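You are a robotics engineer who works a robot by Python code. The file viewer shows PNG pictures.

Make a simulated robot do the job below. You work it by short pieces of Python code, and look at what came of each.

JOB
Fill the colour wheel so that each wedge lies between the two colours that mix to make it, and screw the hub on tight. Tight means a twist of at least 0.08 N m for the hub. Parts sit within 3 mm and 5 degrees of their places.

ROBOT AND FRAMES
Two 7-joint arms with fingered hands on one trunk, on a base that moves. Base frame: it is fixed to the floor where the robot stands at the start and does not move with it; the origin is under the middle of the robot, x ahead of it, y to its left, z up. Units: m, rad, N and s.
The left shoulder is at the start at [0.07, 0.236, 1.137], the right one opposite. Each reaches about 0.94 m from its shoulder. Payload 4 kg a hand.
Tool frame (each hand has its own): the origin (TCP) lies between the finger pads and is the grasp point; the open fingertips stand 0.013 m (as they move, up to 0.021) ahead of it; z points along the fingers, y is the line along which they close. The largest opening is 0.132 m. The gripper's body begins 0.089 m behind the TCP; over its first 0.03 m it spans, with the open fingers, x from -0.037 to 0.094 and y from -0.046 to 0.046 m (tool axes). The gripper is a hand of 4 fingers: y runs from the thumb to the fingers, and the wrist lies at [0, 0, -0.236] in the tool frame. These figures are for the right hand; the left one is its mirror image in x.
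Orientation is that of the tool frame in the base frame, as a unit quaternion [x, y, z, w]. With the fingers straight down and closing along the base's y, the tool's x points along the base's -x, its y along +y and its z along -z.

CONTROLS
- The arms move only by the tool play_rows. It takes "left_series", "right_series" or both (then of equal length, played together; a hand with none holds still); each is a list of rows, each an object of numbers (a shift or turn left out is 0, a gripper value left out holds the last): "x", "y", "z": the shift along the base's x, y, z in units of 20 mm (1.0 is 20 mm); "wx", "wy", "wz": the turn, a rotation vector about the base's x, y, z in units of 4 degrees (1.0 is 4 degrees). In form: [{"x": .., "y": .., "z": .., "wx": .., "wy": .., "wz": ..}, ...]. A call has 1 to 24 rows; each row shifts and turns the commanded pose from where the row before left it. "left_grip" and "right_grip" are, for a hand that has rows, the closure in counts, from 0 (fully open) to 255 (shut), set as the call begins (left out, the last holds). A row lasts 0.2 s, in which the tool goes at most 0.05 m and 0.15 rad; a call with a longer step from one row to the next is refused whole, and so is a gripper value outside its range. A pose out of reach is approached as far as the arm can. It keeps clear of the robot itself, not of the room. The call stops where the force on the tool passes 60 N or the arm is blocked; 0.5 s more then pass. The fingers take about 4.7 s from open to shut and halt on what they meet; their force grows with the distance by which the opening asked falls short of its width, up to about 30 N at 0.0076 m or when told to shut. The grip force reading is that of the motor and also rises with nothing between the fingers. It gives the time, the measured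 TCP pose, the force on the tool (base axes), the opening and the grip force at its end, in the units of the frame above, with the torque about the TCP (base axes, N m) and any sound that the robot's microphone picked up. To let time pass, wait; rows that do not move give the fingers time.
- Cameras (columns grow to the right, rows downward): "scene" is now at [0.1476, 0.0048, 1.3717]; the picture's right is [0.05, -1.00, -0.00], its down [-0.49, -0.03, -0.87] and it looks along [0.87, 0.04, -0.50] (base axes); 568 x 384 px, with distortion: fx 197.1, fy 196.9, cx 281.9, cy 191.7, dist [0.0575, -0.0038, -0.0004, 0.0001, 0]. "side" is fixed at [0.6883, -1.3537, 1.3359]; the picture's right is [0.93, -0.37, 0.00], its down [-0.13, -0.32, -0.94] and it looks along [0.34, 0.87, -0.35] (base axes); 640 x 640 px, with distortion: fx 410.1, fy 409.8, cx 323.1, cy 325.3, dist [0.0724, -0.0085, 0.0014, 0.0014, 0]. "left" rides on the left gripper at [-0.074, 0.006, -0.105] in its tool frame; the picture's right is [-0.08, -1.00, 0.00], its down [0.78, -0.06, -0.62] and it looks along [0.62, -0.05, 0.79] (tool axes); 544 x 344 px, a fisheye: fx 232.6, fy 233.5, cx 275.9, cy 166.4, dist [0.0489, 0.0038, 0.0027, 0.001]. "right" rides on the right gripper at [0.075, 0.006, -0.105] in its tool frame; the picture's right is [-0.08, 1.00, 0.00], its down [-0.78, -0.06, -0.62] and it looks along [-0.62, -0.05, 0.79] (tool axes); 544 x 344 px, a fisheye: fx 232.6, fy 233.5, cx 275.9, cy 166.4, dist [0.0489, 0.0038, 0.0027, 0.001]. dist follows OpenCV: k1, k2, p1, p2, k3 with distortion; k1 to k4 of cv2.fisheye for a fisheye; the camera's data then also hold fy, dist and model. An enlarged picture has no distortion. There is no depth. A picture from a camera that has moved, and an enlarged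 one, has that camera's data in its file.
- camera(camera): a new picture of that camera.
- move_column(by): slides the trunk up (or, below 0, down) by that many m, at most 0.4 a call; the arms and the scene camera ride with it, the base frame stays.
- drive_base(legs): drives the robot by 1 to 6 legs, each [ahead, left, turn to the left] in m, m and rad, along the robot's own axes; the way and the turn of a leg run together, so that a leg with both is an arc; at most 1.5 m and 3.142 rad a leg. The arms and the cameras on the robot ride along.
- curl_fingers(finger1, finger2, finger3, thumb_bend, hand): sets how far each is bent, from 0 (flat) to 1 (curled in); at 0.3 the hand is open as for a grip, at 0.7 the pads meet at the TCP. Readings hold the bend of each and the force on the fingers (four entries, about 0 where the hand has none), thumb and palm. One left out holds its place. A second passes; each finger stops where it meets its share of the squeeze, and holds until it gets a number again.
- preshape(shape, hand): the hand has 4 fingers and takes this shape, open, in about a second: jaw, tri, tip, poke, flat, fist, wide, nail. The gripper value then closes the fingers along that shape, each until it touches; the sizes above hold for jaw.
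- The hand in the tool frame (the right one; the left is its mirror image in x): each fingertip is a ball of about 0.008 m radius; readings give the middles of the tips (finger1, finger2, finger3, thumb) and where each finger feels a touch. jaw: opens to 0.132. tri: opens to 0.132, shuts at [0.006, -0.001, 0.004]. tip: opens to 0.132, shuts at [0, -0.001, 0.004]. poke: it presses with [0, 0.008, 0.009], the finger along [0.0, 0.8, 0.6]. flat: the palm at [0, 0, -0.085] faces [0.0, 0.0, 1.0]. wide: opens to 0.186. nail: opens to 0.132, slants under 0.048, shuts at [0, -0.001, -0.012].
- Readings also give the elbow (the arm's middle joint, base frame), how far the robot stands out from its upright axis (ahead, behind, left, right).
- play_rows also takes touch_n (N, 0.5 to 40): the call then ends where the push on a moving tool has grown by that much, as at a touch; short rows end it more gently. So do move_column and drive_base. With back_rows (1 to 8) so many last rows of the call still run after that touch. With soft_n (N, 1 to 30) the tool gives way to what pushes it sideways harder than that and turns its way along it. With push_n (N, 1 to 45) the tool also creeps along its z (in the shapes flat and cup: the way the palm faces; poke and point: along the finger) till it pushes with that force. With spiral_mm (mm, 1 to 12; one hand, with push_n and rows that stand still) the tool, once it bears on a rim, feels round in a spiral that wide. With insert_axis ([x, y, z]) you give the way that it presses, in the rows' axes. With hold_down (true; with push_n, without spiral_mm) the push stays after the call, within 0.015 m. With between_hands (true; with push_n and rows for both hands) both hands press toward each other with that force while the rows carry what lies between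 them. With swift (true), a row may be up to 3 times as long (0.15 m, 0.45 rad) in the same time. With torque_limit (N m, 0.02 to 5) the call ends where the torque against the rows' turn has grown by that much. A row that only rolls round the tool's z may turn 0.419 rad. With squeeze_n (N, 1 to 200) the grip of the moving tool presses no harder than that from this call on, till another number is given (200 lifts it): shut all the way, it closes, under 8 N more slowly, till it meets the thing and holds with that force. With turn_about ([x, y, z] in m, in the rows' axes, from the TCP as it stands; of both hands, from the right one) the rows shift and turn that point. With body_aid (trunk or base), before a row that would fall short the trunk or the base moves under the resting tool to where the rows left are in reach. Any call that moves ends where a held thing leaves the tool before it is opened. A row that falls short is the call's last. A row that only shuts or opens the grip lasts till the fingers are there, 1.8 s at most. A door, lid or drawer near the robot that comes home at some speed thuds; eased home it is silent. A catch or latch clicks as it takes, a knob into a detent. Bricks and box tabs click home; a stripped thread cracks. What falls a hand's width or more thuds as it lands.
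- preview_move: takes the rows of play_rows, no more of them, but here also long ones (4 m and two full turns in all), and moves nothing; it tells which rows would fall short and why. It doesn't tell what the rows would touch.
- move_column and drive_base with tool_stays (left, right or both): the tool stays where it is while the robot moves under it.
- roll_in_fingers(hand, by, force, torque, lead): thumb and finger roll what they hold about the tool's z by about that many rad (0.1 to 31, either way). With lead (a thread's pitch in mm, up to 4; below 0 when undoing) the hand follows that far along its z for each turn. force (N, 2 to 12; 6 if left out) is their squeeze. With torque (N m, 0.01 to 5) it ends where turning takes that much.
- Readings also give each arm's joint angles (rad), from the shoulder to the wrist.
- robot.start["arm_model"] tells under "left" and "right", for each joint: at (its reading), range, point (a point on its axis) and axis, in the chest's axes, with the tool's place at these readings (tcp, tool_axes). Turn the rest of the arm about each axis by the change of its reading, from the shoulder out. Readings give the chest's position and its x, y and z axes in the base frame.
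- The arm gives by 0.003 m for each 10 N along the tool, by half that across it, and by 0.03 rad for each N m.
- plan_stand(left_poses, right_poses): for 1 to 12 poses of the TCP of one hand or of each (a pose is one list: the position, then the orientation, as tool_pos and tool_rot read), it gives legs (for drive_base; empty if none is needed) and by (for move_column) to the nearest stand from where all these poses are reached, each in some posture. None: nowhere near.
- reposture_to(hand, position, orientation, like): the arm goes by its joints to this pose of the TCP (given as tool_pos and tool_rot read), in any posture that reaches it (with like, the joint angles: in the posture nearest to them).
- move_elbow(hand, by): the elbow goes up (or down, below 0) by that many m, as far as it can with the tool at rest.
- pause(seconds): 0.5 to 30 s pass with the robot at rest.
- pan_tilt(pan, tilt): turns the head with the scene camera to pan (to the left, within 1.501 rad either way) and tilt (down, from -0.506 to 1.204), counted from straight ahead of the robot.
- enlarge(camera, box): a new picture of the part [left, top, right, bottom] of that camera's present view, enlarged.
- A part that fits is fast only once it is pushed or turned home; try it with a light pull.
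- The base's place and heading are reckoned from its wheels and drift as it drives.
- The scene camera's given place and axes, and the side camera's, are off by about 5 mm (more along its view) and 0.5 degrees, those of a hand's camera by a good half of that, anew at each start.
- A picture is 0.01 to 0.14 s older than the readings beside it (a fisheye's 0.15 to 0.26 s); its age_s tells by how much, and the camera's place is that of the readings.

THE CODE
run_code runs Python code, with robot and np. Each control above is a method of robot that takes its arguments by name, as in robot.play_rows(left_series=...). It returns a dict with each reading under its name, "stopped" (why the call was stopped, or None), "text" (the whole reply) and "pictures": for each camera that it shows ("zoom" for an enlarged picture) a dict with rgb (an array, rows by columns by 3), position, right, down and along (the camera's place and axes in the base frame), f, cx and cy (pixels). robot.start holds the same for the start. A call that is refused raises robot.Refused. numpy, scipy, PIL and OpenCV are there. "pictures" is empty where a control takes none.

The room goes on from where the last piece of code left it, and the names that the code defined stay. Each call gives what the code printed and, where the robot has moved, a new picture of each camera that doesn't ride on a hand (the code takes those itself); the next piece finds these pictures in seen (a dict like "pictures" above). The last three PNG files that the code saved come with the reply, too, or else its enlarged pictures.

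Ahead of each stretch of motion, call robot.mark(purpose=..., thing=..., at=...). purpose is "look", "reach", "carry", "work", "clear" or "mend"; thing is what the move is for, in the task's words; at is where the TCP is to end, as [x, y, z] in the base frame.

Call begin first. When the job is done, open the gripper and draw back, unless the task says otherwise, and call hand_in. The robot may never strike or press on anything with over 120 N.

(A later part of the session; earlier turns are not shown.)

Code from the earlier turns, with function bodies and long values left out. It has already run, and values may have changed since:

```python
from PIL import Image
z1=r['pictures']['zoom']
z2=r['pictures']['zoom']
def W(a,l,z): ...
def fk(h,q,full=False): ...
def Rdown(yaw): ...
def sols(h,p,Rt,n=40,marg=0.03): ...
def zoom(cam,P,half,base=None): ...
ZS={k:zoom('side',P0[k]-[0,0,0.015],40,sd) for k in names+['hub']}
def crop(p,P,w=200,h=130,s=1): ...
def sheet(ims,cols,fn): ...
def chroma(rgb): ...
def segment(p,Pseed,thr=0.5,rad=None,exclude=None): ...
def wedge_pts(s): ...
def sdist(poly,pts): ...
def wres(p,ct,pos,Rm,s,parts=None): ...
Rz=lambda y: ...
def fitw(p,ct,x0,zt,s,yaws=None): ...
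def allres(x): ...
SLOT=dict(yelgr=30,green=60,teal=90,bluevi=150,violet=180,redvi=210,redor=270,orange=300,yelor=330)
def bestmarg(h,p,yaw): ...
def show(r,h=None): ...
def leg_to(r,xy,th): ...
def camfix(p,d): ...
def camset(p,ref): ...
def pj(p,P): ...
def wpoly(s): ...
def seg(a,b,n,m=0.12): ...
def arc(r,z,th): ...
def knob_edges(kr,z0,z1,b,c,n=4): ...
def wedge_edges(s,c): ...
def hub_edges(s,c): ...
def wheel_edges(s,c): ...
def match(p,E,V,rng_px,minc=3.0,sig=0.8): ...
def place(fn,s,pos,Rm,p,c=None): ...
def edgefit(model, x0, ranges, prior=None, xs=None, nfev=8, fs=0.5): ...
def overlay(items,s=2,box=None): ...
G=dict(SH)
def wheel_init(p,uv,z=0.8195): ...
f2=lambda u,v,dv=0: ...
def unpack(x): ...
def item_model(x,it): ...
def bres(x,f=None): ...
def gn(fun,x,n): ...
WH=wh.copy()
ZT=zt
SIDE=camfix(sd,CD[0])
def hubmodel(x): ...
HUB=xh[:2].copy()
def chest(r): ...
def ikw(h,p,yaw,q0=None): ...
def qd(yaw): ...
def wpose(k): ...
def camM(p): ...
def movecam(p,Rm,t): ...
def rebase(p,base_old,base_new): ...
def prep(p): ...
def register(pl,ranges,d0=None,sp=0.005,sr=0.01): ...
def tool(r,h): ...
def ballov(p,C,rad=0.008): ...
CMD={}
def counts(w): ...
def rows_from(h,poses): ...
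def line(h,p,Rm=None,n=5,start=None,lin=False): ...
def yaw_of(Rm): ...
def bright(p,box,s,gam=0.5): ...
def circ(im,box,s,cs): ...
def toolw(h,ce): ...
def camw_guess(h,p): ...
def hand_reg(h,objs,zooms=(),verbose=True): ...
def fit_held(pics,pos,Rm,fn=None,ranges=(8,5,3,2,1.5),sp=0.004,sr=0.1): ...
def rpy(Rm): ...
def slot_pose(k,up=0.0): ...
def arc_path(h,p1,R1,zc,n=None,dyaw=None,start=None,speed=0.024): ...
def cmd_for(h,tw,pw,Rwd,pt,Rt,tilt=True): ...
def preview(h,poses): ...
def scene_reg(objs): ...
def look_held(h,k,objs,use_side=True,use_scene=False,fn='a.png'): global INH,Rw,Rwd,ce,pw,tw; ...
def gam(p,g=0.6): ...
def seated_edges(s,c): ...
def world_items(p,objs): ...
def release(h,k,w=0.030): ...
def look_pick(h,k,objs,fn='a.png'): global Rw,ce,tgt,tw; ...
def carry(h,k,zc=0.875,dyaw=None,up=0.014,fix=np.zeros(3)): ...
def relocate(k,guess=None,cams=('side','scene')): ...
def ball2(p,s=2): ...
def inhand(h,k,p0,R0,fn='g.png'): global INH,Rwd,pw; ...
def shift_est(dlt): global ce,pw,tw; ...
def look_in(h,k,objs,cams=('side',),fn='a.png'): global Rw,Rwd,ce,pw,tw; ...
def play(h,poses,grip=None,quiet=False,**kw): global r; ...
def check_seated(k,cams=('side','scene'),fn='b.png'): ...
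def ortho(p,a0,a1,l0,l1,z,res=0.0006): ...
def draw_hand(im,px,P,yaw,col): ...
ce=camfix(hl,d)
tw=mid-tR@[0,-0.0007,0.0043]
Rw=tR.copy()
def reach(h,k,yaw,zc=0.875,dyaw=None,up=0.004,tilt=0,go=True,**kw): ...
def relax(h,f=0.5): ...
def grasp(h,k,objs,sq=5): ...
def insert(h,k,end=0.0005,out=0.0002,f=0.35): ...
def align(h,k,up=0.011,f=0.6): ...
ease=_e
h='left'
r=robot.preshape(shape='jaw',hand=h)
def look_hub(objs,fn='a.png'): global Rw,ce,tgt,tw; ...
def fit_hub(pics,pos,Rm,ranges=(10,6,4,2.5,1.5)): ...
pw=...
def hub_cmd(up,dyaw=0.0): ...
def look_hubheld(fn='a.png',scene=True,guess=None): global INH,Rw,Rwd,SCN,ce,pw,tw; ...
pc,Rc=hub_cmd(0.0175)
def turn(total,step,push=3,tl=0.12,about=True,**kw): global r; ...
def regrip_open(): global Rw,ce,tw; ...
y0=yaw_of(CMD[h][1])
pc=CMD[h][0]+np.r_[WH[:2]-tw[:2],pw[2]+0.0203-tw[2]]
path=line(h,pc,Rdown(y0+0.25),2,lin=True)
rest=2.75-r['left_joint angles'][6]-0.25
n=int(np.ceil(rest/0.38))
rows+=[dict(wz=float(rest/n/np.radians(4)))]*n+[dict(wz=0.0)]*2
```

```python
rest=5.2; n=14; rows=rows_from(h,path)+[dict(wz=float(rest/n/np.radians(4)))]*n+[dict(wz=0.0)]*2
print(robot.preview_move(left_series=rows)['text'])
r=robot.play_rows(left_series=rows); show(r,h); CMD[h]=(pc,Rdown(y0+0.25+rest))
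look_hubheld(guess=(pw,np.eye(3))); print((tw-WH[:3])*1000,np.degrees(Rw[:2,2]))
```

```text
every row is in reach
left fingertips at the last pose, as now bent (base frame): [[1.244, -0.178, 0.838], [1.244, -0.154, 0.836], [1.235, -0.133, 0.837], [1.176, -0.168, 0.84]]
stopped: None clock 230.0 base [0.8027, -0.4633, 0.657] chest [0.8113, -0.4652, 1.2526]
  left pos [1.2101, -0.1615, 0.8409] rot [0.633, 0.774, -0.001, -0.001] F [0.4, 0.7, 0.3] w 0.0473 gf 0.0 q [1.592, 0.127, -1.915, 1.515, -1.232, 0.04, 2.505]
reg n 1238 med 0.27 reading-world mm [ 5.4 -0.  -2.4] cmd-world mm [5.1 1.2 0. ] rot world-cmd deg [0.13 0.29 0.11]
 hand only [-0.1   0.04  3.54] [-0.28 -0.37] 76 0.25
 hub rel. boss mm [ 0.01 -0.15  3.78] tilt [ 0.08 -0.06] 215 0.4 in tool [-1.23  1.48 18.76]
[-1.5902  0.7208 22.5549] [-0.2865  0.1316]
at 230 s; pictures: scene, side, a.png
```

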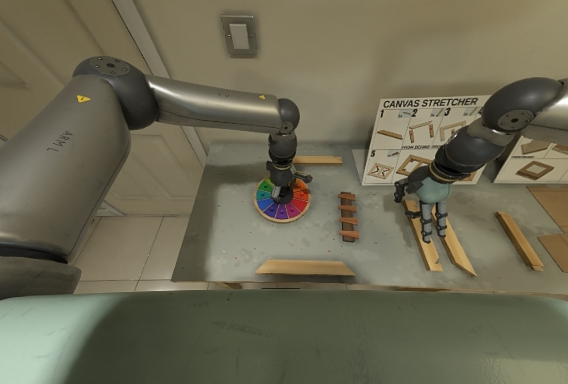

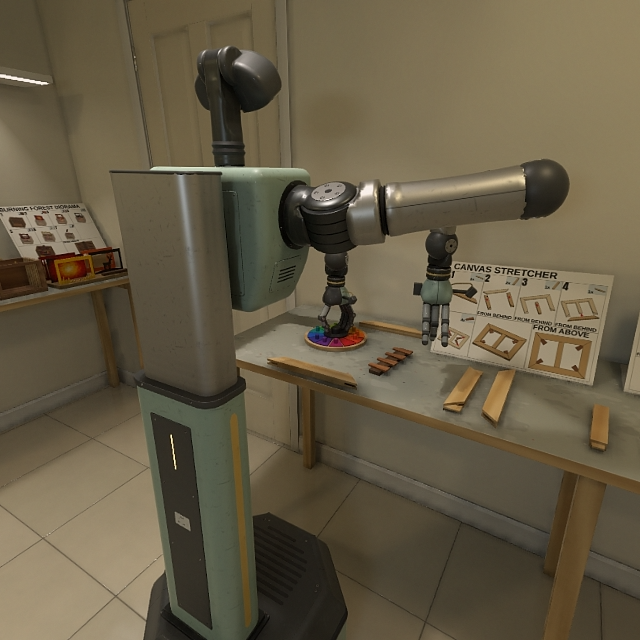

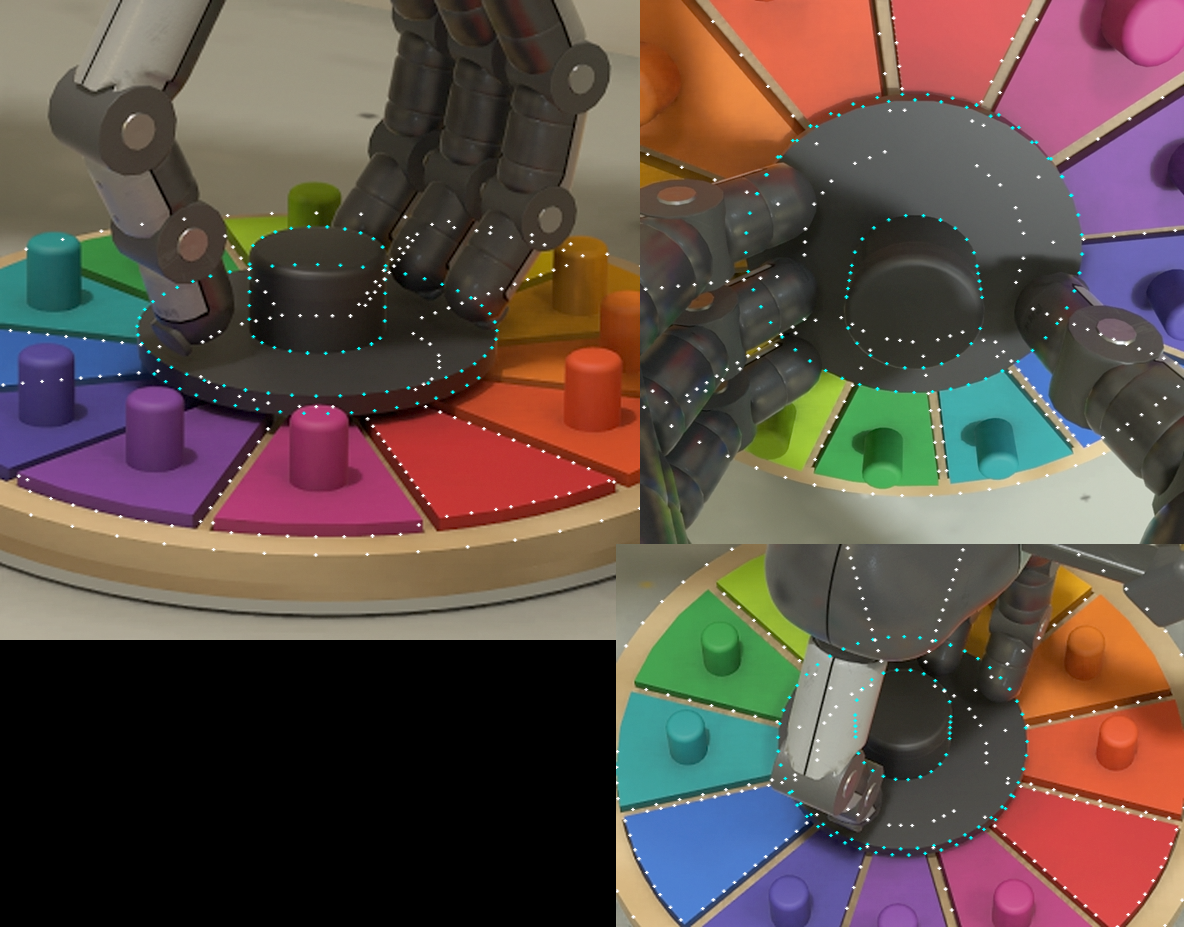

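```python
def close_centred(g=0.7,sq=10):
    dlt=np.r_[g*(WH[:2]-tw[:2]),pw[2]+0.0208-tw[2]]
    if np.linalg.norm(dlt)>0.0009:
        path=line(h,CMD[h][0]+dlt,n=1); play(h,path*4,grip=255,squeeze_n=sq)
    else: play(h,[CMD[h]],grip=255,squeeze_n=sq)
close_centred(); PC=CMD[h]
turn(-5.45,0.25,push=2,about=False); look_hubheld(guess=(pw-[0,0,0.0011],np.eye(3))); print((tw-WH[:3])*1000,np.degrees(Rw[:2,2]))
```

```text
stopped: None | pos [ 1.2104 -0.1626  0.8438] err mm [-0.5 -1.8 -1.5] rot err [-0.1   0.23 -0.01] F [0.2, -0.02, 0.38] w 0.0259 ff [0.0, 0.9, 0.0, 0.0, 1.3, 0.0] q [1.593, 0.124, -1.911, 1.515, -1.236, 0.044, 2.506] 
stopped: None | j7 2.506 -> -2.534 pos [1.2101, -0.1627, 0.8397] F [-0.8, -2.4, 2.3] T [0.07, -0.06, 0.06] ff [0.9, 8.5, 0.5, 0.0, 8.2, 0.1] clock 236.2
{"left joints allow a turn about the tool's z of": [0.349, -5.934]}
reg n 1166 med 0.32 reading-world mm [ 4.8  1.4 -1.5] cmd-world mm [ 4.8  1.4 -1.5] rot world-cmd deg [-0.07  0.11  2.82]
 hand only [-0.16 -0.17  2.85] [-0.08 -0.39] 75 0.37
 hub rel. boss mm [-0.08 -0.27  2.91] tilt [0.05 0.13] 211 0.38 in tool [ 0.03  1.93 17.63]
[-0.9694 -1.8766 20.5501] [-0.0523 -0.322 ]
at 236 s; pictures: scene, side, a.png
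```

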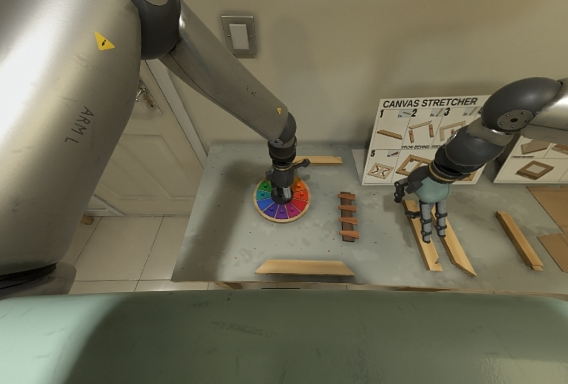

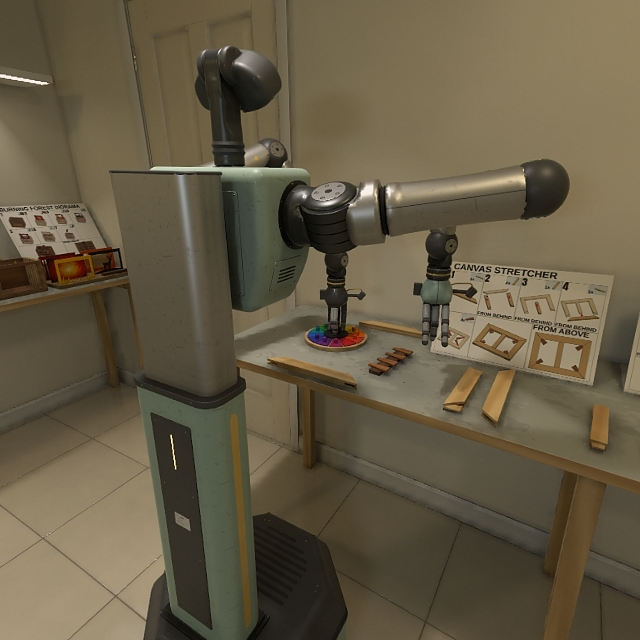

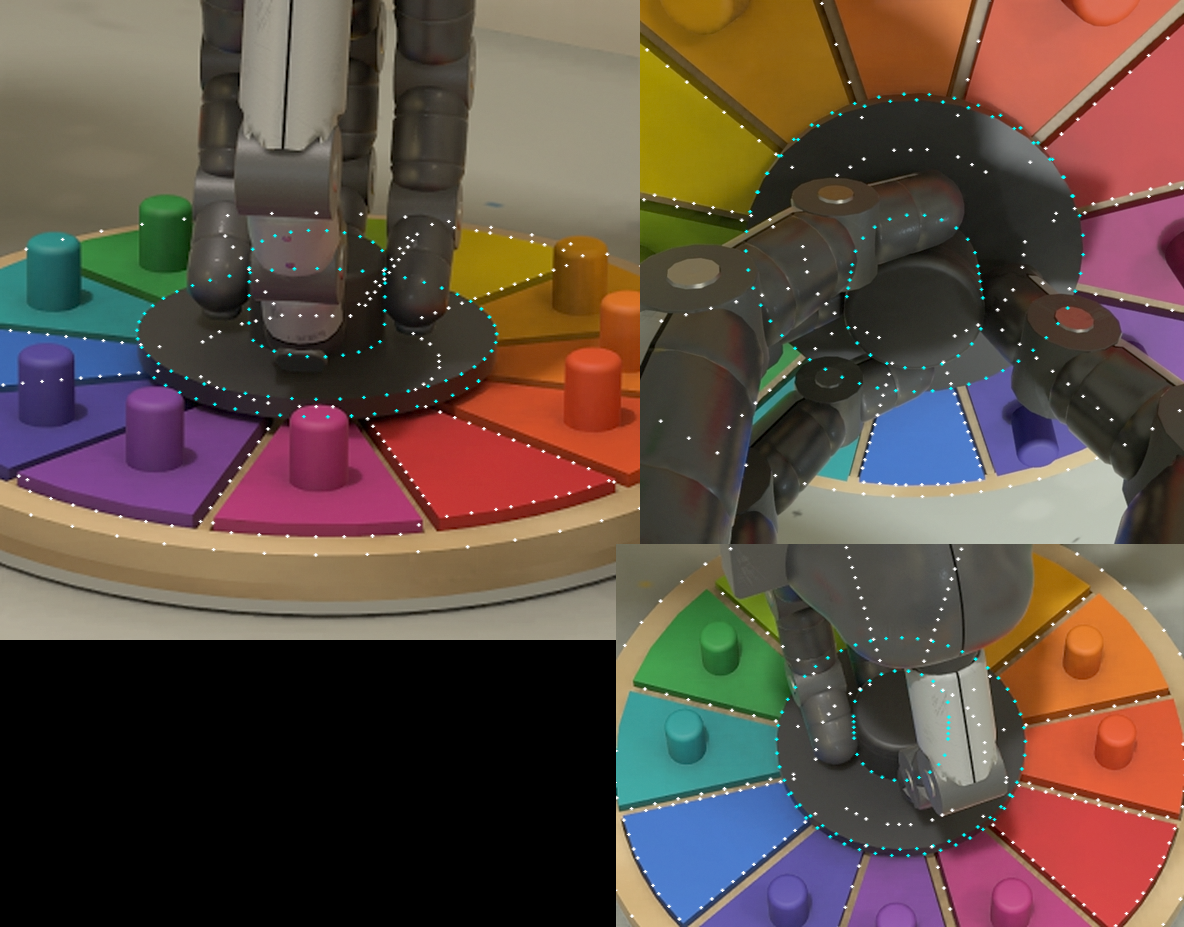

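```python
def rewind(total):
    global r
    dz=pw[2]+0.0206-tw[2]
    r=robot.play_rows(left_series=[dict(wz=0.0)],left_grip=counts(0.044))
    n=int(np.ceil((total-0.1)/0.39))
    r=robot.play_rows(left_series=[dict(z=float(dz/0.02),wz=float(0.1/np.radians(4)))]+[dict(wz=float((total-0.1)/n/np.radians(4)))]*n)
    print('rewound',r['stopped'],r['left_tool_pos'],r['left_joint angles'][6],r['left_finger forces']); CMD[h]=tool(r,h); assert r['stopped'] is None
def close(sq=10):
    global r
    r=robot.play_rows(left_series=[dict(wz=0.0)],left_grip=255,squeeze_n=sq); print('closed',r['left_finger forces'],r.get('left_touch'),r.get('left_mean force'))
for i in range(2):
    rewind(5.45); close()
    turn(-5.45,0.25,push=2,about=False); st=r['stopped']
    look_hubheld(guess=(pw-[0,0,0.0011],np.eye(3))); print((tw-WH[:3])*1000,np.degrees(Rw[:2,2]))
    if st or pw[2]-WH[2]<0.0015: break
```

```text
rewound None [1.2106, -0.1612, 0.8431] 2.499 [0.1, 0.1, 0.1, 0.1, 0.0, 0.0]
closed [0.6, 2.7, 0.2, 0.0, 6.0, 0.0] [[-0.0161, 0.003, 0.0046], [-0.0012, 0.0158, 0.005], None, [-0.0002, -0.0164, 0.0029]] [-0.51, -0.05, -0.08]
stopped: None | j7 2.498 -> -2.531 pos [1.2102, -0.162, 0.8413] F [-1.9, -1.6, 1.1] T [-0.03, 0.02, 0.05] ff [0.6, 5.5, 0.5, 0.0, 8.8, 0.0] clock 249.1
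{"left joints allow a turn about the tool's z of": [0.349, -5.934]}
reg n 935 med 0.49 reading-world mm [ 5.1  0.6 -0.8] cmd-world mm [ 5.1  0.6 -0.8] rot world-cmd deg [-0.57 -0.    1.85]
 hand only [-0.32  0.76  2.18] [-0.04  0.33] 74 0.36
 hub rel. boss mm [-0.16 -0.18  2.06] tilt [ 0.25 -0.86] 188 0.49 in tool [-0.63  1.09 19.35]
[-1.1945 -0.4441 21.4216] [-0.1224 -1.122 ]
rewound None [1.2104, -0.1615, 0.842] 2.505 [0.1, 0.1, 0.0, 0.1, 0.1, 0.1]
closed [1.0, 4.0, 0.5, 0.0, 7.5, 0.0] [[-0.0162, 0.0023, 0.0051], [-0.0001, 0.0165, 0.0052], [0.0165, 0.0005, 0.0048], [0.0001, -0.0151, 0.0042]] [-0.36, -0.2, 0.07]
stopped: stopped in row 17 (left hand): the torque grew by the amount asked; the commanded pose is now the measured one | j7 2.503 -> -1.049 pos [1.2125, -0.1612, 0.8406] F [2.2, -1.5, -0.1] T [0.01, 0.01, -0.05] ff [0.2, 5.7, 1.6, 0.0, 8.5, 0.1] clock 261.3
{"left joints allow a turn about the tool's z of": [1.92, -4.363], 'stopped in row 17 (left hand)': 'the torque grew by the amount asked; the commanded pose is now the measured one'}
reg n 707 med 0.51 reading-world mm [ 3.9  1.6 -0.7] cmd-world mm [ 3.9  1.6 -0.7] rot world-cmd deg [-0.14  0.05 -1.35]
 hand only [-0.08  0.22  1.23] [ 0.55 -0.06] 69 0.34
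 hub rel. boss mm [0.02 0.02 0.97] tilt [0.1  0.11] 198 0.41 in tool [ 0.69  2.41 19.63]
[ 2.3205 -0.5746 20.6195] [ 0.3555 -0.1743]
at 261 s; pictures: scene, side, a.png
```

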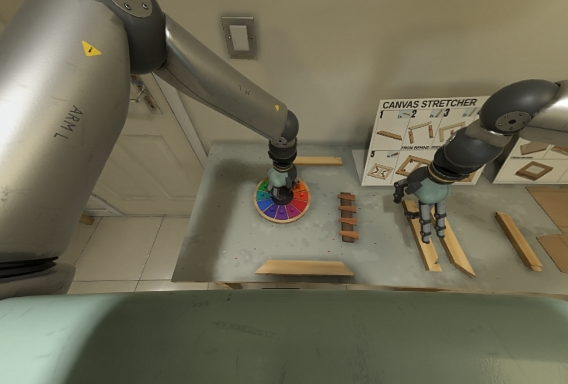

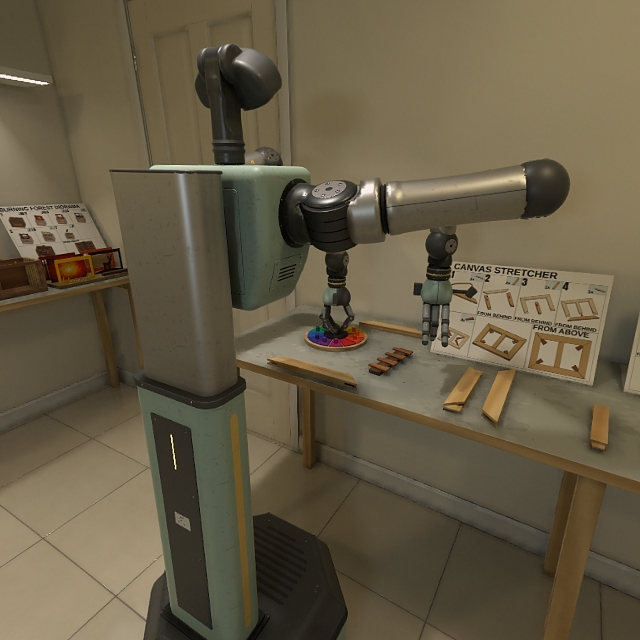

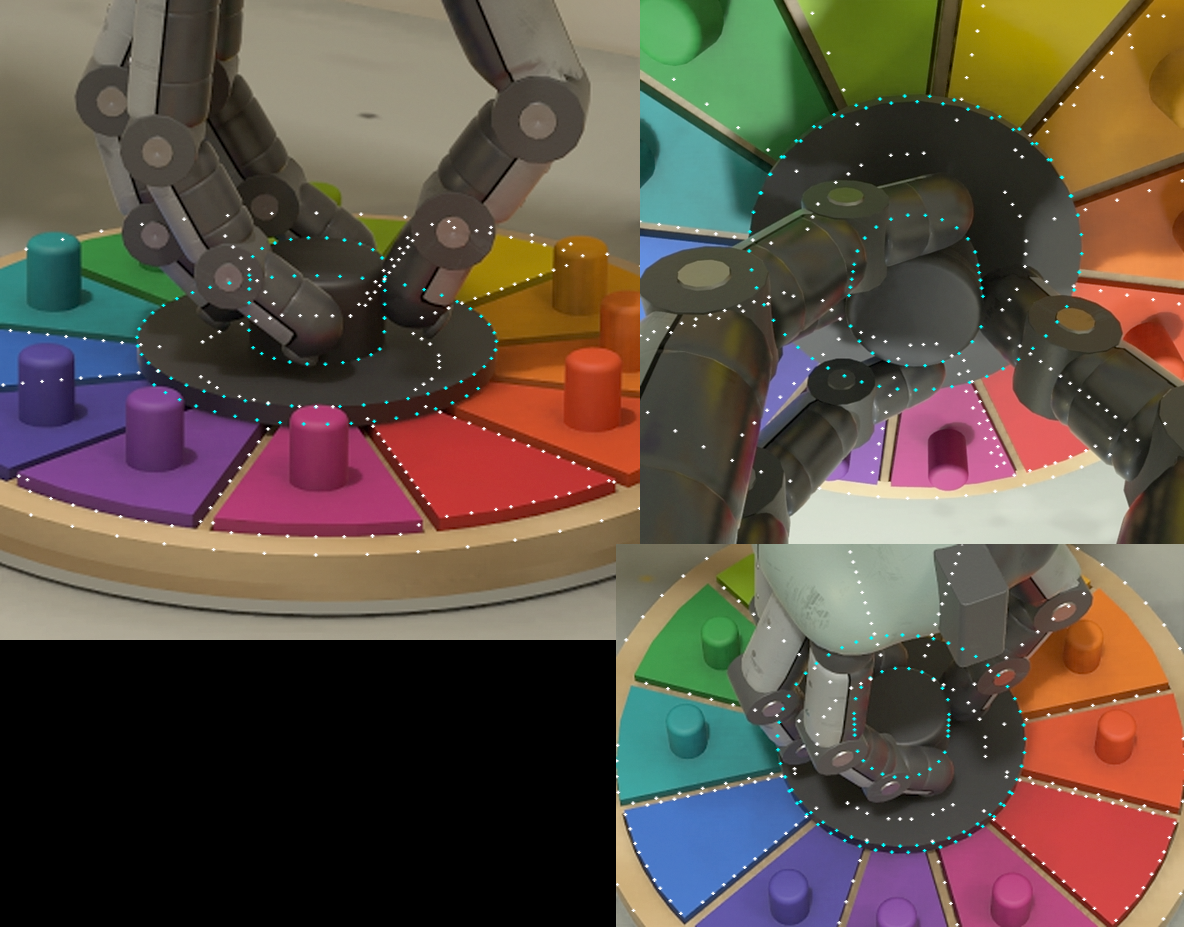

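```python
print(r['text'][:300]); ya=yaw_of(tool(r,h)[1])
turn(-0.72,0.03,push=None,tl=0.14,about=False); print('turned',(yaw_of(tool(r,h)[1])-ya)); print(r['text'])
```

```text
clock: 261.3
left_tool_pos: [1.2125, -0.1612, 0.8406]
left_tool_rot: [-0.502, 0.865, -0.002, 0.003]
left_wrist_force: [2.2, -1.5, -0.1]
left_ft_torque: [0.01, 0.01, -0.05]
left_grip_width: 0.0145
left_finger_force: 9.9
left_shape: jaw
left_bend: [0.74, 0.61, 0.73, 0.62]
left_finger forces: [0.2, 5.7
stopped: stopped in row 8 (left hand): the torque grew by the amount asked; the commanded pose is now the measured one | j7 -1.049 -> -1.335 pos [1.2122, -0.1628, 0.8397] F [1.1, -2.4, 0.4] T [0.03, 0.02, 0.09] ff [0.2, 6.8, 2.0, 0.0, 7.7, 0.1] clock 264.2
{"left joints allow a turn about the tool's z of": [1.745, -4.538], 'stopped in row 8 (left hand)': 'the torque grew by the amount asked; the commanded pose is now the measured one'}
turned -0.1977639083918754
clock: 264.2
left_tool_pos: [1.2122, -0.1628, 0.8397]
left_tool_rot: [-0.414, 0.91, -0.001, 0.002]
left_wrist_force: [1.1, -2.4, 0.4]
left_ft_torque: [0.03, 0.02, 0.09]
left_grip_width: 0.0138
left_finger_force: 10.1
left_shape: jaw
left_bend: [0.74, 0.61, 0.73, 0.63]
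left_finger forces: [0.2, 6.8, 2.0, 0.0, 7.7, 0.1]
left_fingertips: [[-0.0231, -0.002, 0.0028], [-0.0007, 0.0243, 0.0052], [0.0234, -0.0003, 0.0036], [-0.0002, -0.021, 0.0032]]
left_touch: [-, [0.0011, 0.018, 0.0056], [0.0163, 0.0027, 0.0028], [-0.0007, -0.0146, 0.0035]]
left_joint angles: [1.843, -0.024, -2.309, 1.585, -0.819, 0.257, -1.335]
left_elbow: [1.0065, -0.0545, 1.3297]
right_tool_pos: [1.3413, -0.5046, 0.9301]
right_tool_rot: [0.959, -0.283, -0.002, 0.002]
right_wrist_force: [-0.5, 0.8, -0.1]
right_ft_torque: [0.0, 0.01, 0.04]
right_grip_width: 0.0264
right_finger_force: 0.1
right_shape: tip
right_bend: [0.01, 0.62, 0.01, 0.62]
right_finger forces: [0.0, 0.0, 0.0, 0.1, 0.0, 0.0]
right_fingertips: [[0.0225, 0.103, -0.0119], [0.001, 0.0211, 0.0061], [-0.023, 0.1031, -0.0118], [0.0001, -0.0222, 0.0047]]
right_joint angles: [2.016, 1.227, -2.136, 2.196, -1.37, 0.035, -0.983]
right_elbow: [1.3056, -0.7789, 1.3055]
left joints allow a turn about the tool's z of: [1.745, -4.538]
trunk travel left (down, up): [-0.737, 0.203]
robot x, y, heading: [0.8027, -0.4634, 0.657]
stands out: [0.605, 0.288, 0.302, 0.634]
chest position: [0.8105, -0.4654, 1.2565]
chest axes: [[0.7925, 0.6098, -0.0033], [-0.6098, 0.7926, 0.0021], [0.0039, 0.0004, 1.0]]
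head pan, tilt: [0.0, 1.0]
stopped in row 8 (left hand): the torque grew by the amount asked; the commanded pose is now the measured one
at 264 s; pictures: scene, side
```

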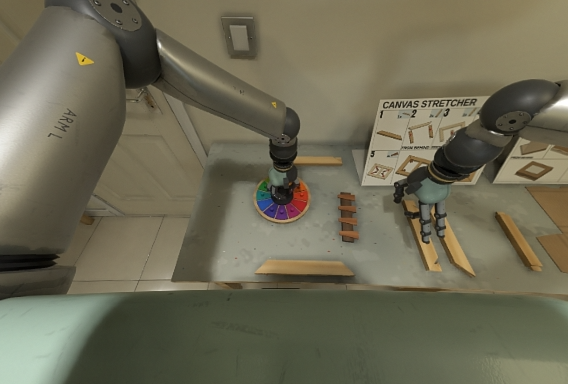

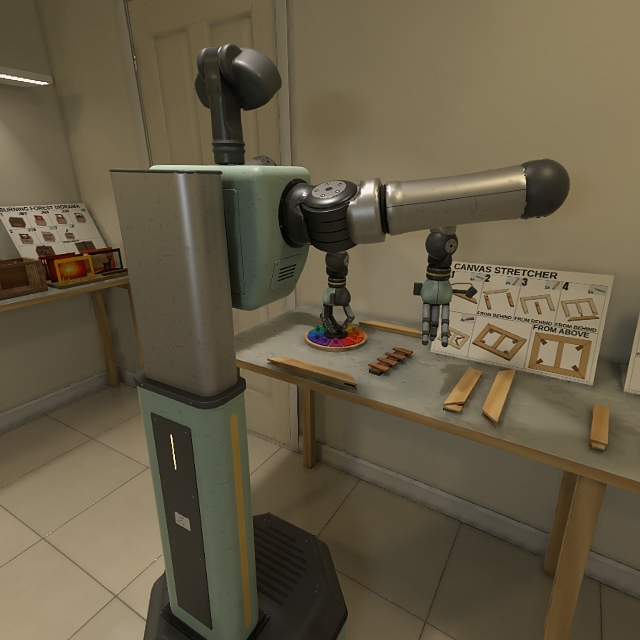

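```python
def hub_h(fn=None):
    zs=prep(camset(zoom('side',WH[:3]+[0,0,0.006],22,SIDE),SIDE))
    def disc(s,c):
        E,V=hub_edges(s,c); V=V.copy(); V[66:]=False; return E,V
    x,info=edgefit(lambda x:[(zs,*place(disc,G,WH[:3]+x[0]*zs['right']+[0,0,x[1]],np.eye(3),zs))],[0,0.0008],[5,3,2,1.5])
    E,V=place(disc,G,WH[:3]+x[0]*zs['right']+[0,0,x[1]],np.eye(3),zs)
    print('hub height mm',(x*1000).round(3),info['n'],round(info['med'],2))
    if fn: overlay([(gam(zs,0.55),E,V)],3,(330,700,1600,1400)).save(fn)
    return zs
for i in range(3): z_a=hub_h('a.png')
# the hub as it lay on the table, same camera and model
p=prep(camset(ZS['hub'],SIDE)); overlay([(gam(p,0.55),*place(hub_edges,G,np.r_[HUB,ZT],np.eye(3),p))],5,(1000,1250,2200,1900)).save('b.png')
x,info=edgefit(lambda x:[(z_a,*place(wheel_edges,G,WH[:3]+x[0]*z_a['right']+[0,0,x[1]],Rz(WH[3]+x[2]),z_a))],[0,0,0],[3,2,1.5]); print('wheel shift',x*1000,info['n'],info['med'])
```

```text
hub height mm [0.161 1.098] 37 0.21
hub height mm [0.153 1.094] 37 0.2
hub height mm [0.157 1.099] 37 0.21
wheel shift [ 0.1825 -0.1068 -0.2556] 138 0.28810419956484645
at 264 s; pictures: a.png, b.png
```

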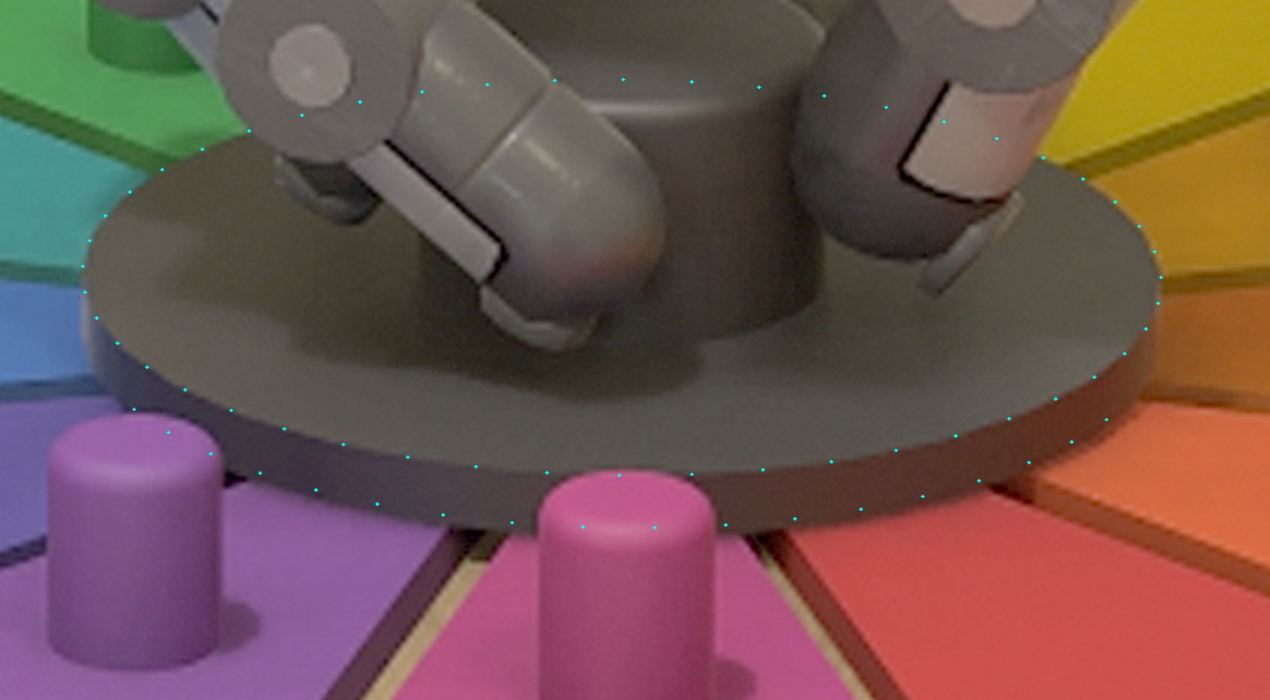

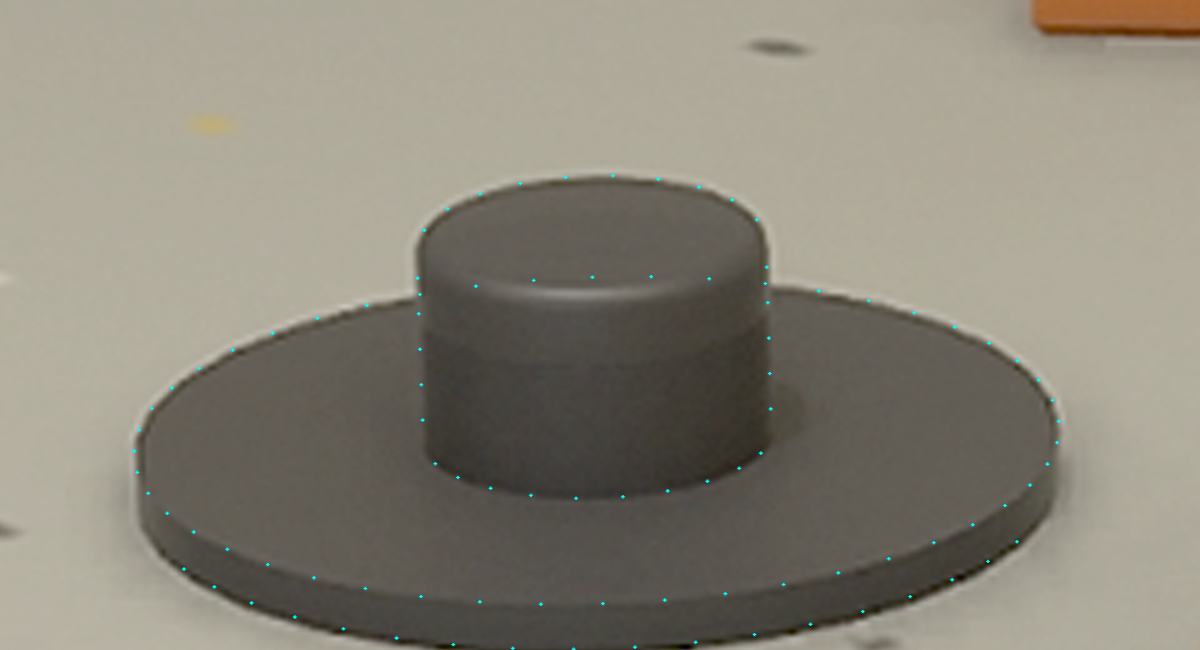

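```python
ya=yaw_of(tool(r,h)[1])
turn(-0.48,0.03,push=None,tl=0.08,about=False); print('turned',(yaw_of(tool(r,h)[1])-ya)); print([l for l in r['text'].split('\n') if 'sound' in l or 'hear' in l or 'crack' in l])
z_b=hub_h()
x,info=edgefit(lambda x:[(z_b,*place(wheel_edges,G,WH[:3]+x[0]*z_b['right']+[0,0,x[1]],Rz(WH[3]+x[2]),z_b))],[0,0,0],[3,2,1.5]); print('wheel shift',x*1000,info['n'],info['med'])
```

```text
stopped: stopped in row 5 (left hand): the torque grew by the amount asked; the commanded pose is now the measured one | j7 -1.335 -> -1.504 pos [1.2125, -0.1626, 0.8395] F [1.4, -1.8, 0.4] T [-0.04, -0.04, 0.16] ff [0.1, 6.5, 4.2, 0.0, 8.7, 0.0] clock 266.2
{"left joints allow a turn about the tool's z of": [1.571, -4.712], 'stopped in row 5 (left hand)': 'the torque grew by the amount asked; the commanded pose is now the measured one'}
turned -0.11741642995494572
[]
hub height mm [0.126 1.105] 36 0.2
wheel shift [ 0.1104 -0.0815  0.2286] 134 0.28616136911185003
at 266 s; pictures: scene, side, 652_zoom.png
```

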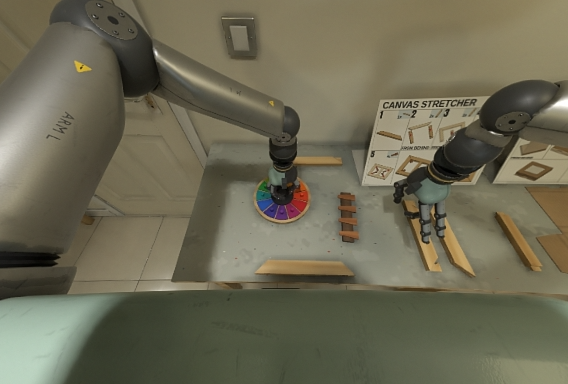

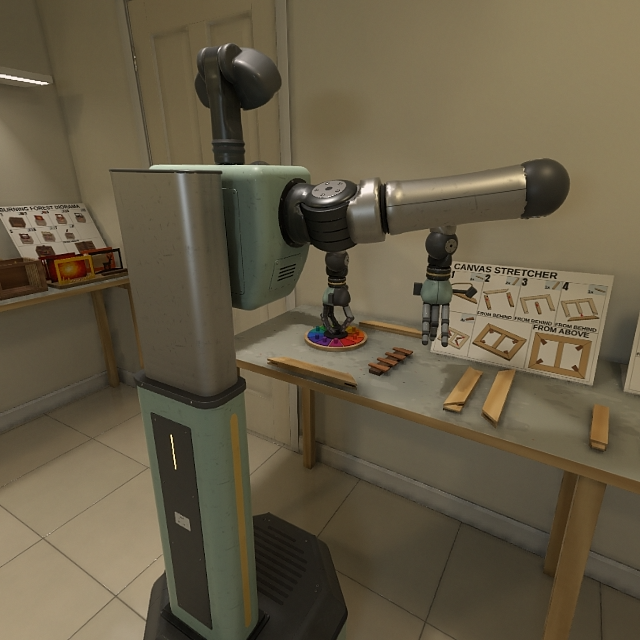

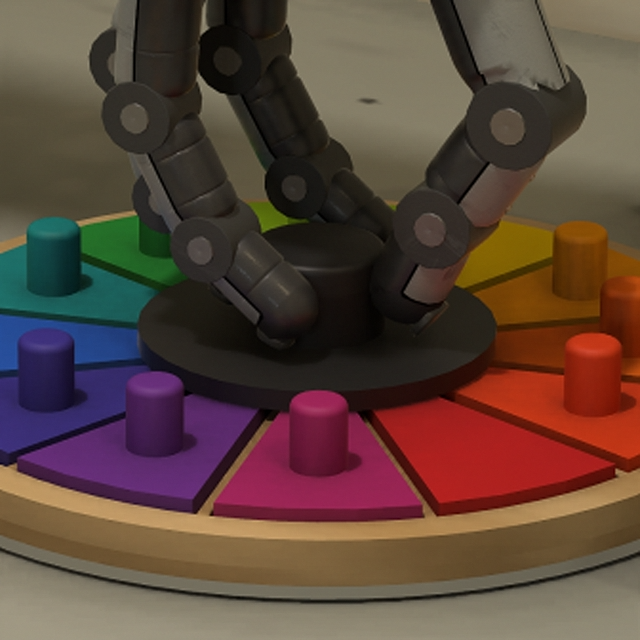

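```python
pk=W(0.25,-0.10,0.98)
robot.mark(purpose='clear',thing='hub',at=pk.round(4).tolist())
play(h,[CMD[h]],grip=counts(0.05))
p0,R0=CMD[h]; path=[]
for s in ease(16):
    u=np.clip((s-0.15)/0.85,0,1); path.append((np.r_[p0[:2]+(pk[:2]-p0[:2])*u**1.5,p0[2]+(pk[2]-p0[2])*(1-(1-s)**3)],R0))
print([round(p[2]-p0[2],3) for p,_ in path[:6]])
pr=line('right',CMD['right'][0]+[0,0,0.04],n=16)
a=dict(left_series=rows_from('left',path),right_series=rows_from('right',pr)); o=robot.preview_move(**a); print(o['text'])
assert 'every row is in reach' in o['text']
r=robot.play_rows(**a,left_grip=0,right_grip=0); show(r)
SCN,dd,info=scene_reg(['wheel'])
for kk in SLOT: check_seated(kk,fn=None)
zs=camset(zoom('side',WH[:3],36,SIDE),SIDE); zc=camset(zoom('scene',WH[:3],44,SCN),SCN)
p1,R1,i1=fit_hub([zs,zc],WH[:3]+[0,0,0.001],np.eye(3),ranges=(4,3,2,1.5)); print('hub',((p1-WH[:3])*1000).round(2),np.degrees(R1[:2,2]).round(2),i1['n'],i1['med']); hub_h()
Image.fromarray(zc['rgb']).resize((1136,768),Image.LANCZOS).save('a.png'); Image.fromarray(zs['rgb'][150:490]).resize((1280,680),Image.LANCZOS).save('b.png')
n1=robot.enlarge(camera='side',box=[230,280,440,420])['pictures']['zoom']; n2=robot.enlarge(camera='side',box=[380,240,640,460])['pictures']['zoom']
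sheet([Image.fromarray(x['rgb'][150:600]) for x in (z1,z2,n1,n2)],2,'c.png')
```

```text
stopped: None | pos [ 1.2124 -0.1625  0.8397] err mm [-0.1  0.1  0.2] rot err [ 0.   -0.   -0.36] F [0.1, -0.78, -0.1] w 0.0514 ff [0.0, 0.0, 0.1, 0.0, 0.1, 0.0] q [1.794, 0.014, -2.238, 1.571, -0.899, 0.22, -1.508] 
[np.float64(0.012), np.float64(0.028), np.float64(0.047), np.float64(0.066), np.float64(0.084), np.float64(0.1)]
every row is in reach
left fingertips at the last pose, as now bent (base frame): [[1.035, 0.035, 0.975], [1.016, 0.021, 0.975], [1.0, 0.005, 0.975], [1.063, -0.031, 0.977]]
right fingertips at the last pose, as now bent (base frame): [[1.305, -0.603, 0.983], [1.33, -0.521, 0.965], [1.266, -0.578, 0.983], [1.354, -0.484, 0.967]]
stopped: None clock 272.1 base [0.8027, -0.4633, 0.657] chest [0.8082, -0.4643, 1.2568]
  left pos [1.0375, -0.0059, 0.9799] rot [-0.357, 0.934, -0.004, 0.003] F [0.4, 1.1, 0.2] w 0.1321 gf 0.0 q [2.149, 0.742, -2.203, 2.096, -1.166, 0.25, -1.794]
  right pos [1.342, -0.5036, 0.9714] rot [0.959, -0.284, -0.002, 0.002] F [-0.4, 0.8, -0.3] w 0.1322 gf 0.1 q [2.152, 1.227, -2.154, 2.218, -1.435, 0.133, -0.969]
yelgr in slot mm [0.45 0.59 0.04] ypr [-0.23 -0.1  -0.09] 99 0.18
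green in slot mm [ 0.68  0.5  -0.05] ypr [-0.45  0.04 -0.04] 111 0.19
teal in slot mm [0.49 0.24 0.05] ypr [-0.23  0.11 -0.1 ] 116 0.2
bluevi in slot mm [-0.35  0.66  0.09] ypr [-0.01 -0.08 -0.16] 115 0.15
violet in slot mm [-0.39 -0.52 -0.18] ypr [ 0.01 -0.04 -0.33] 120 0.17
redvi in slot mm [0.15 0.4  0.02] ypr [-0.1   0.06  0.09] 123 0.23
redor in slot mm [ 0.23  0.45 -0.11] ypr [-0.4   0.11  0.17] 118 0.16
orange in slot mm [0.31 0.43 0.04] ypr [-0.08  0.11  0.17] 109 0.14
yelor in slot mm [0.56 0.33 0.03] ypr [0.04 0.1  0.15] 112 0.16
hub [-0.11 -0.09  1.27] [0.1  0.05] 168 0.14130479481977923
hub height mm [0.115 1.081] 44 0.21
at 272 s; pictures: scene, side, a.png, b.png, c.png
```

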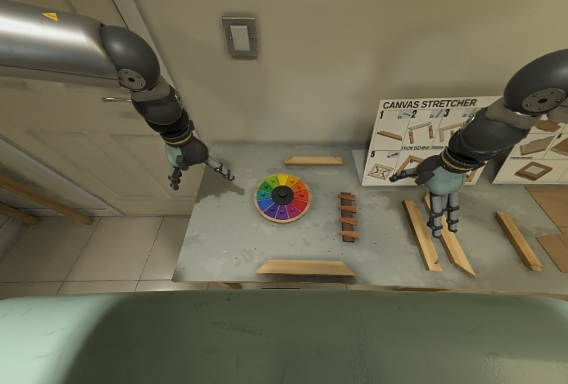

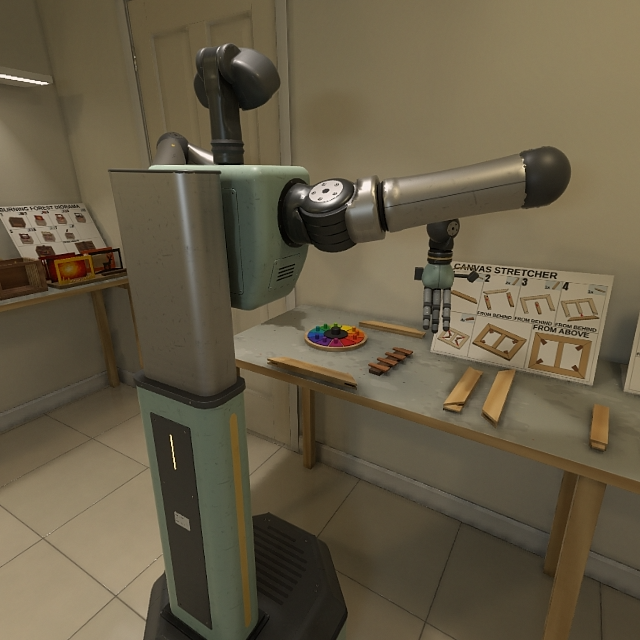

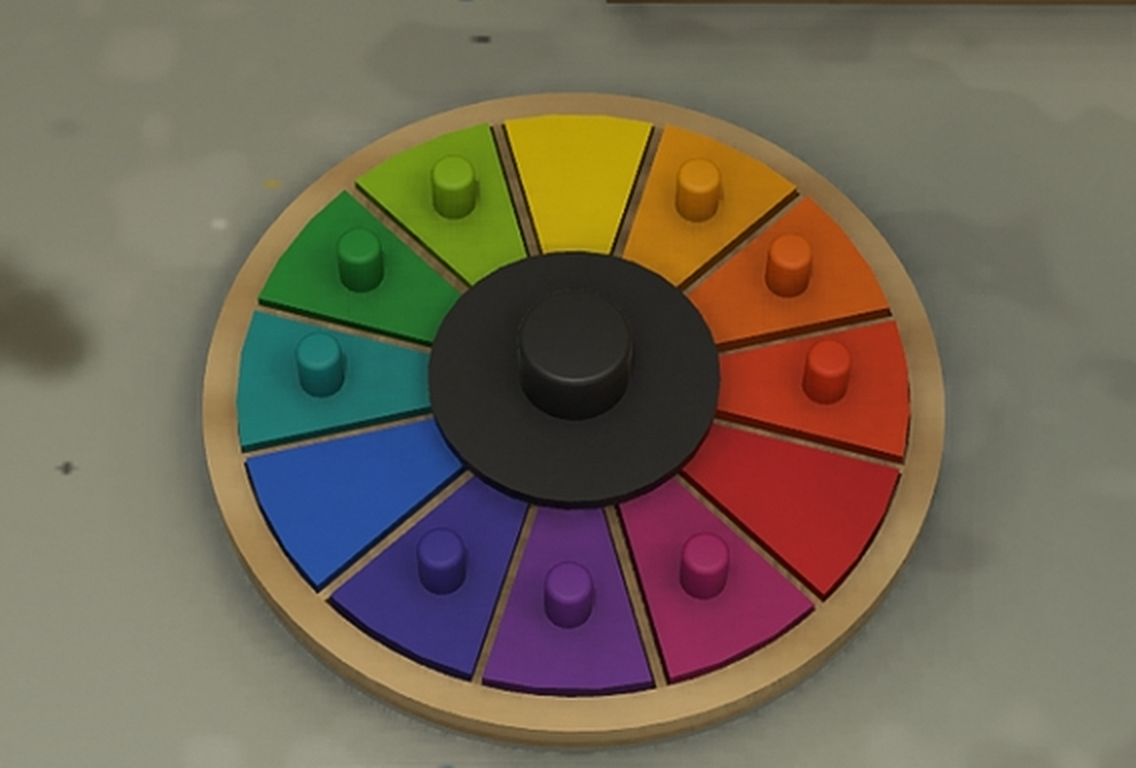

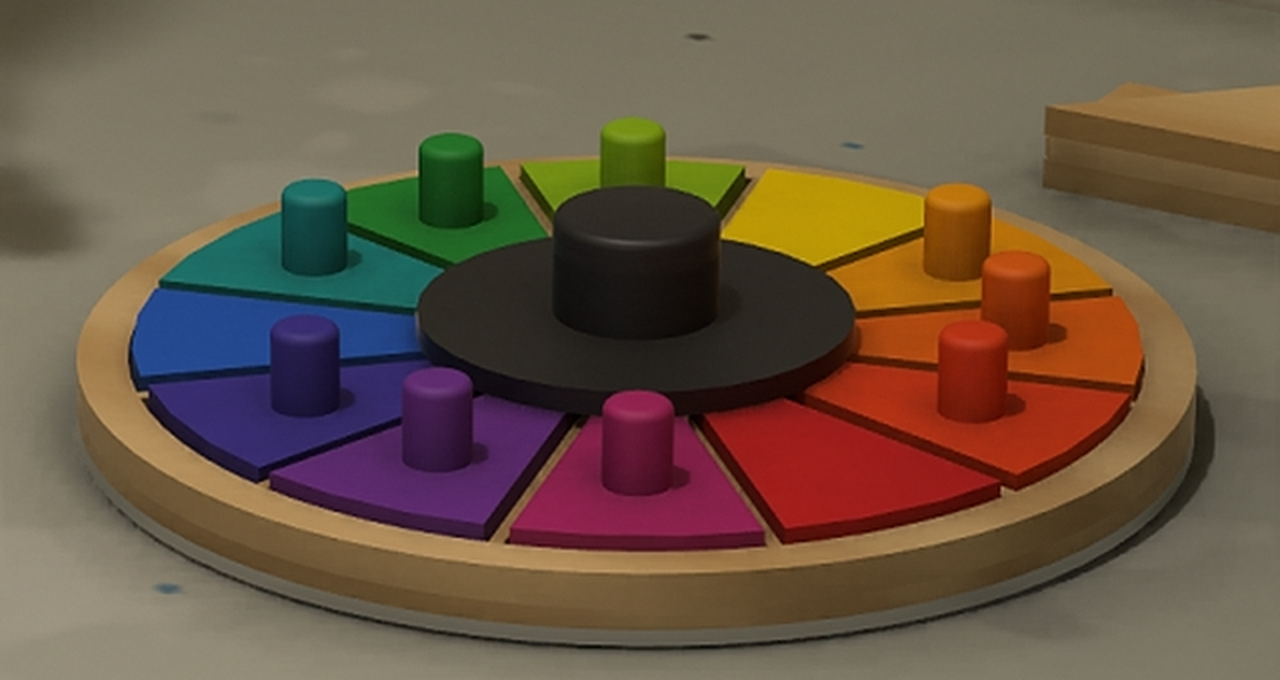

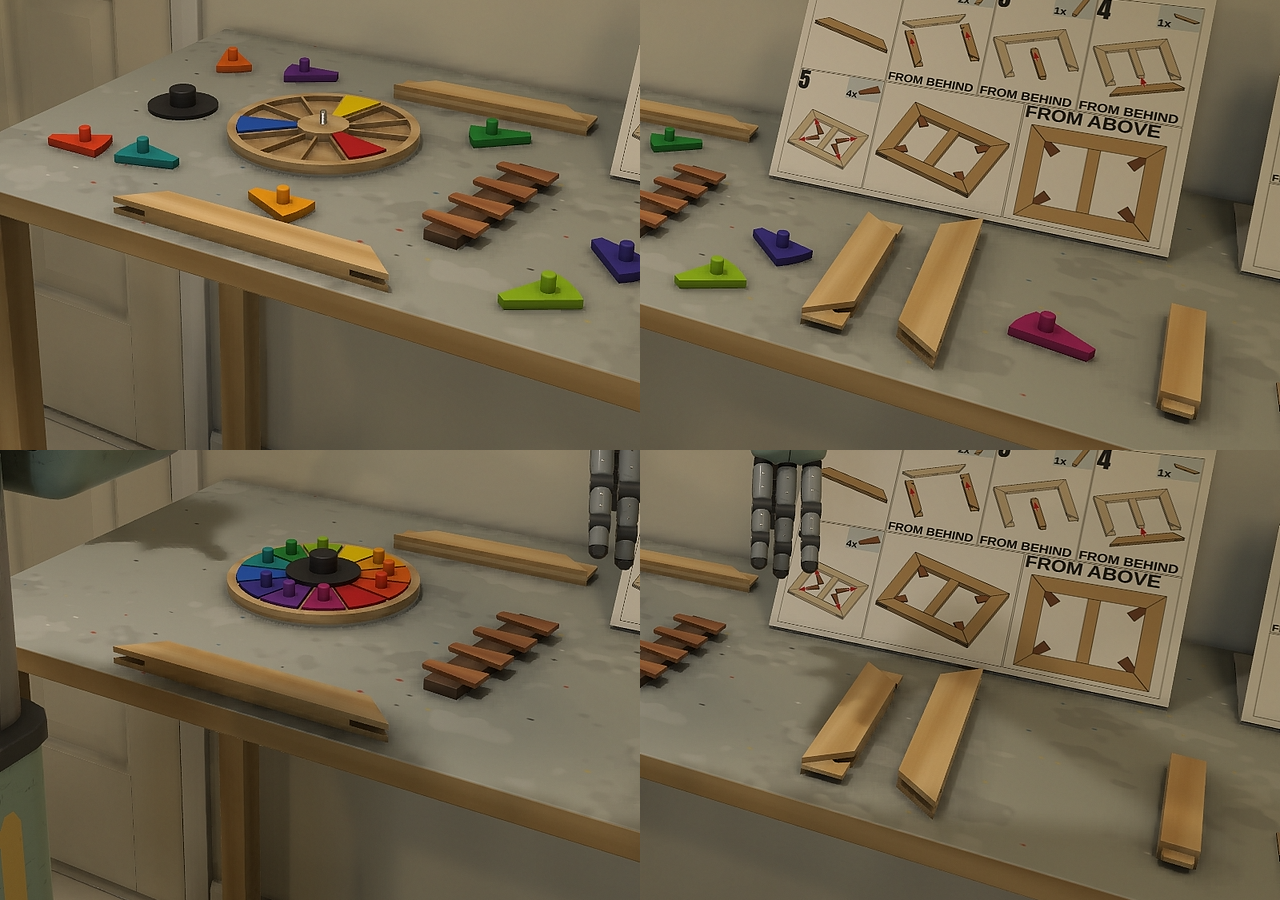

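Request:
hand_in()

```text
Handed in.
```

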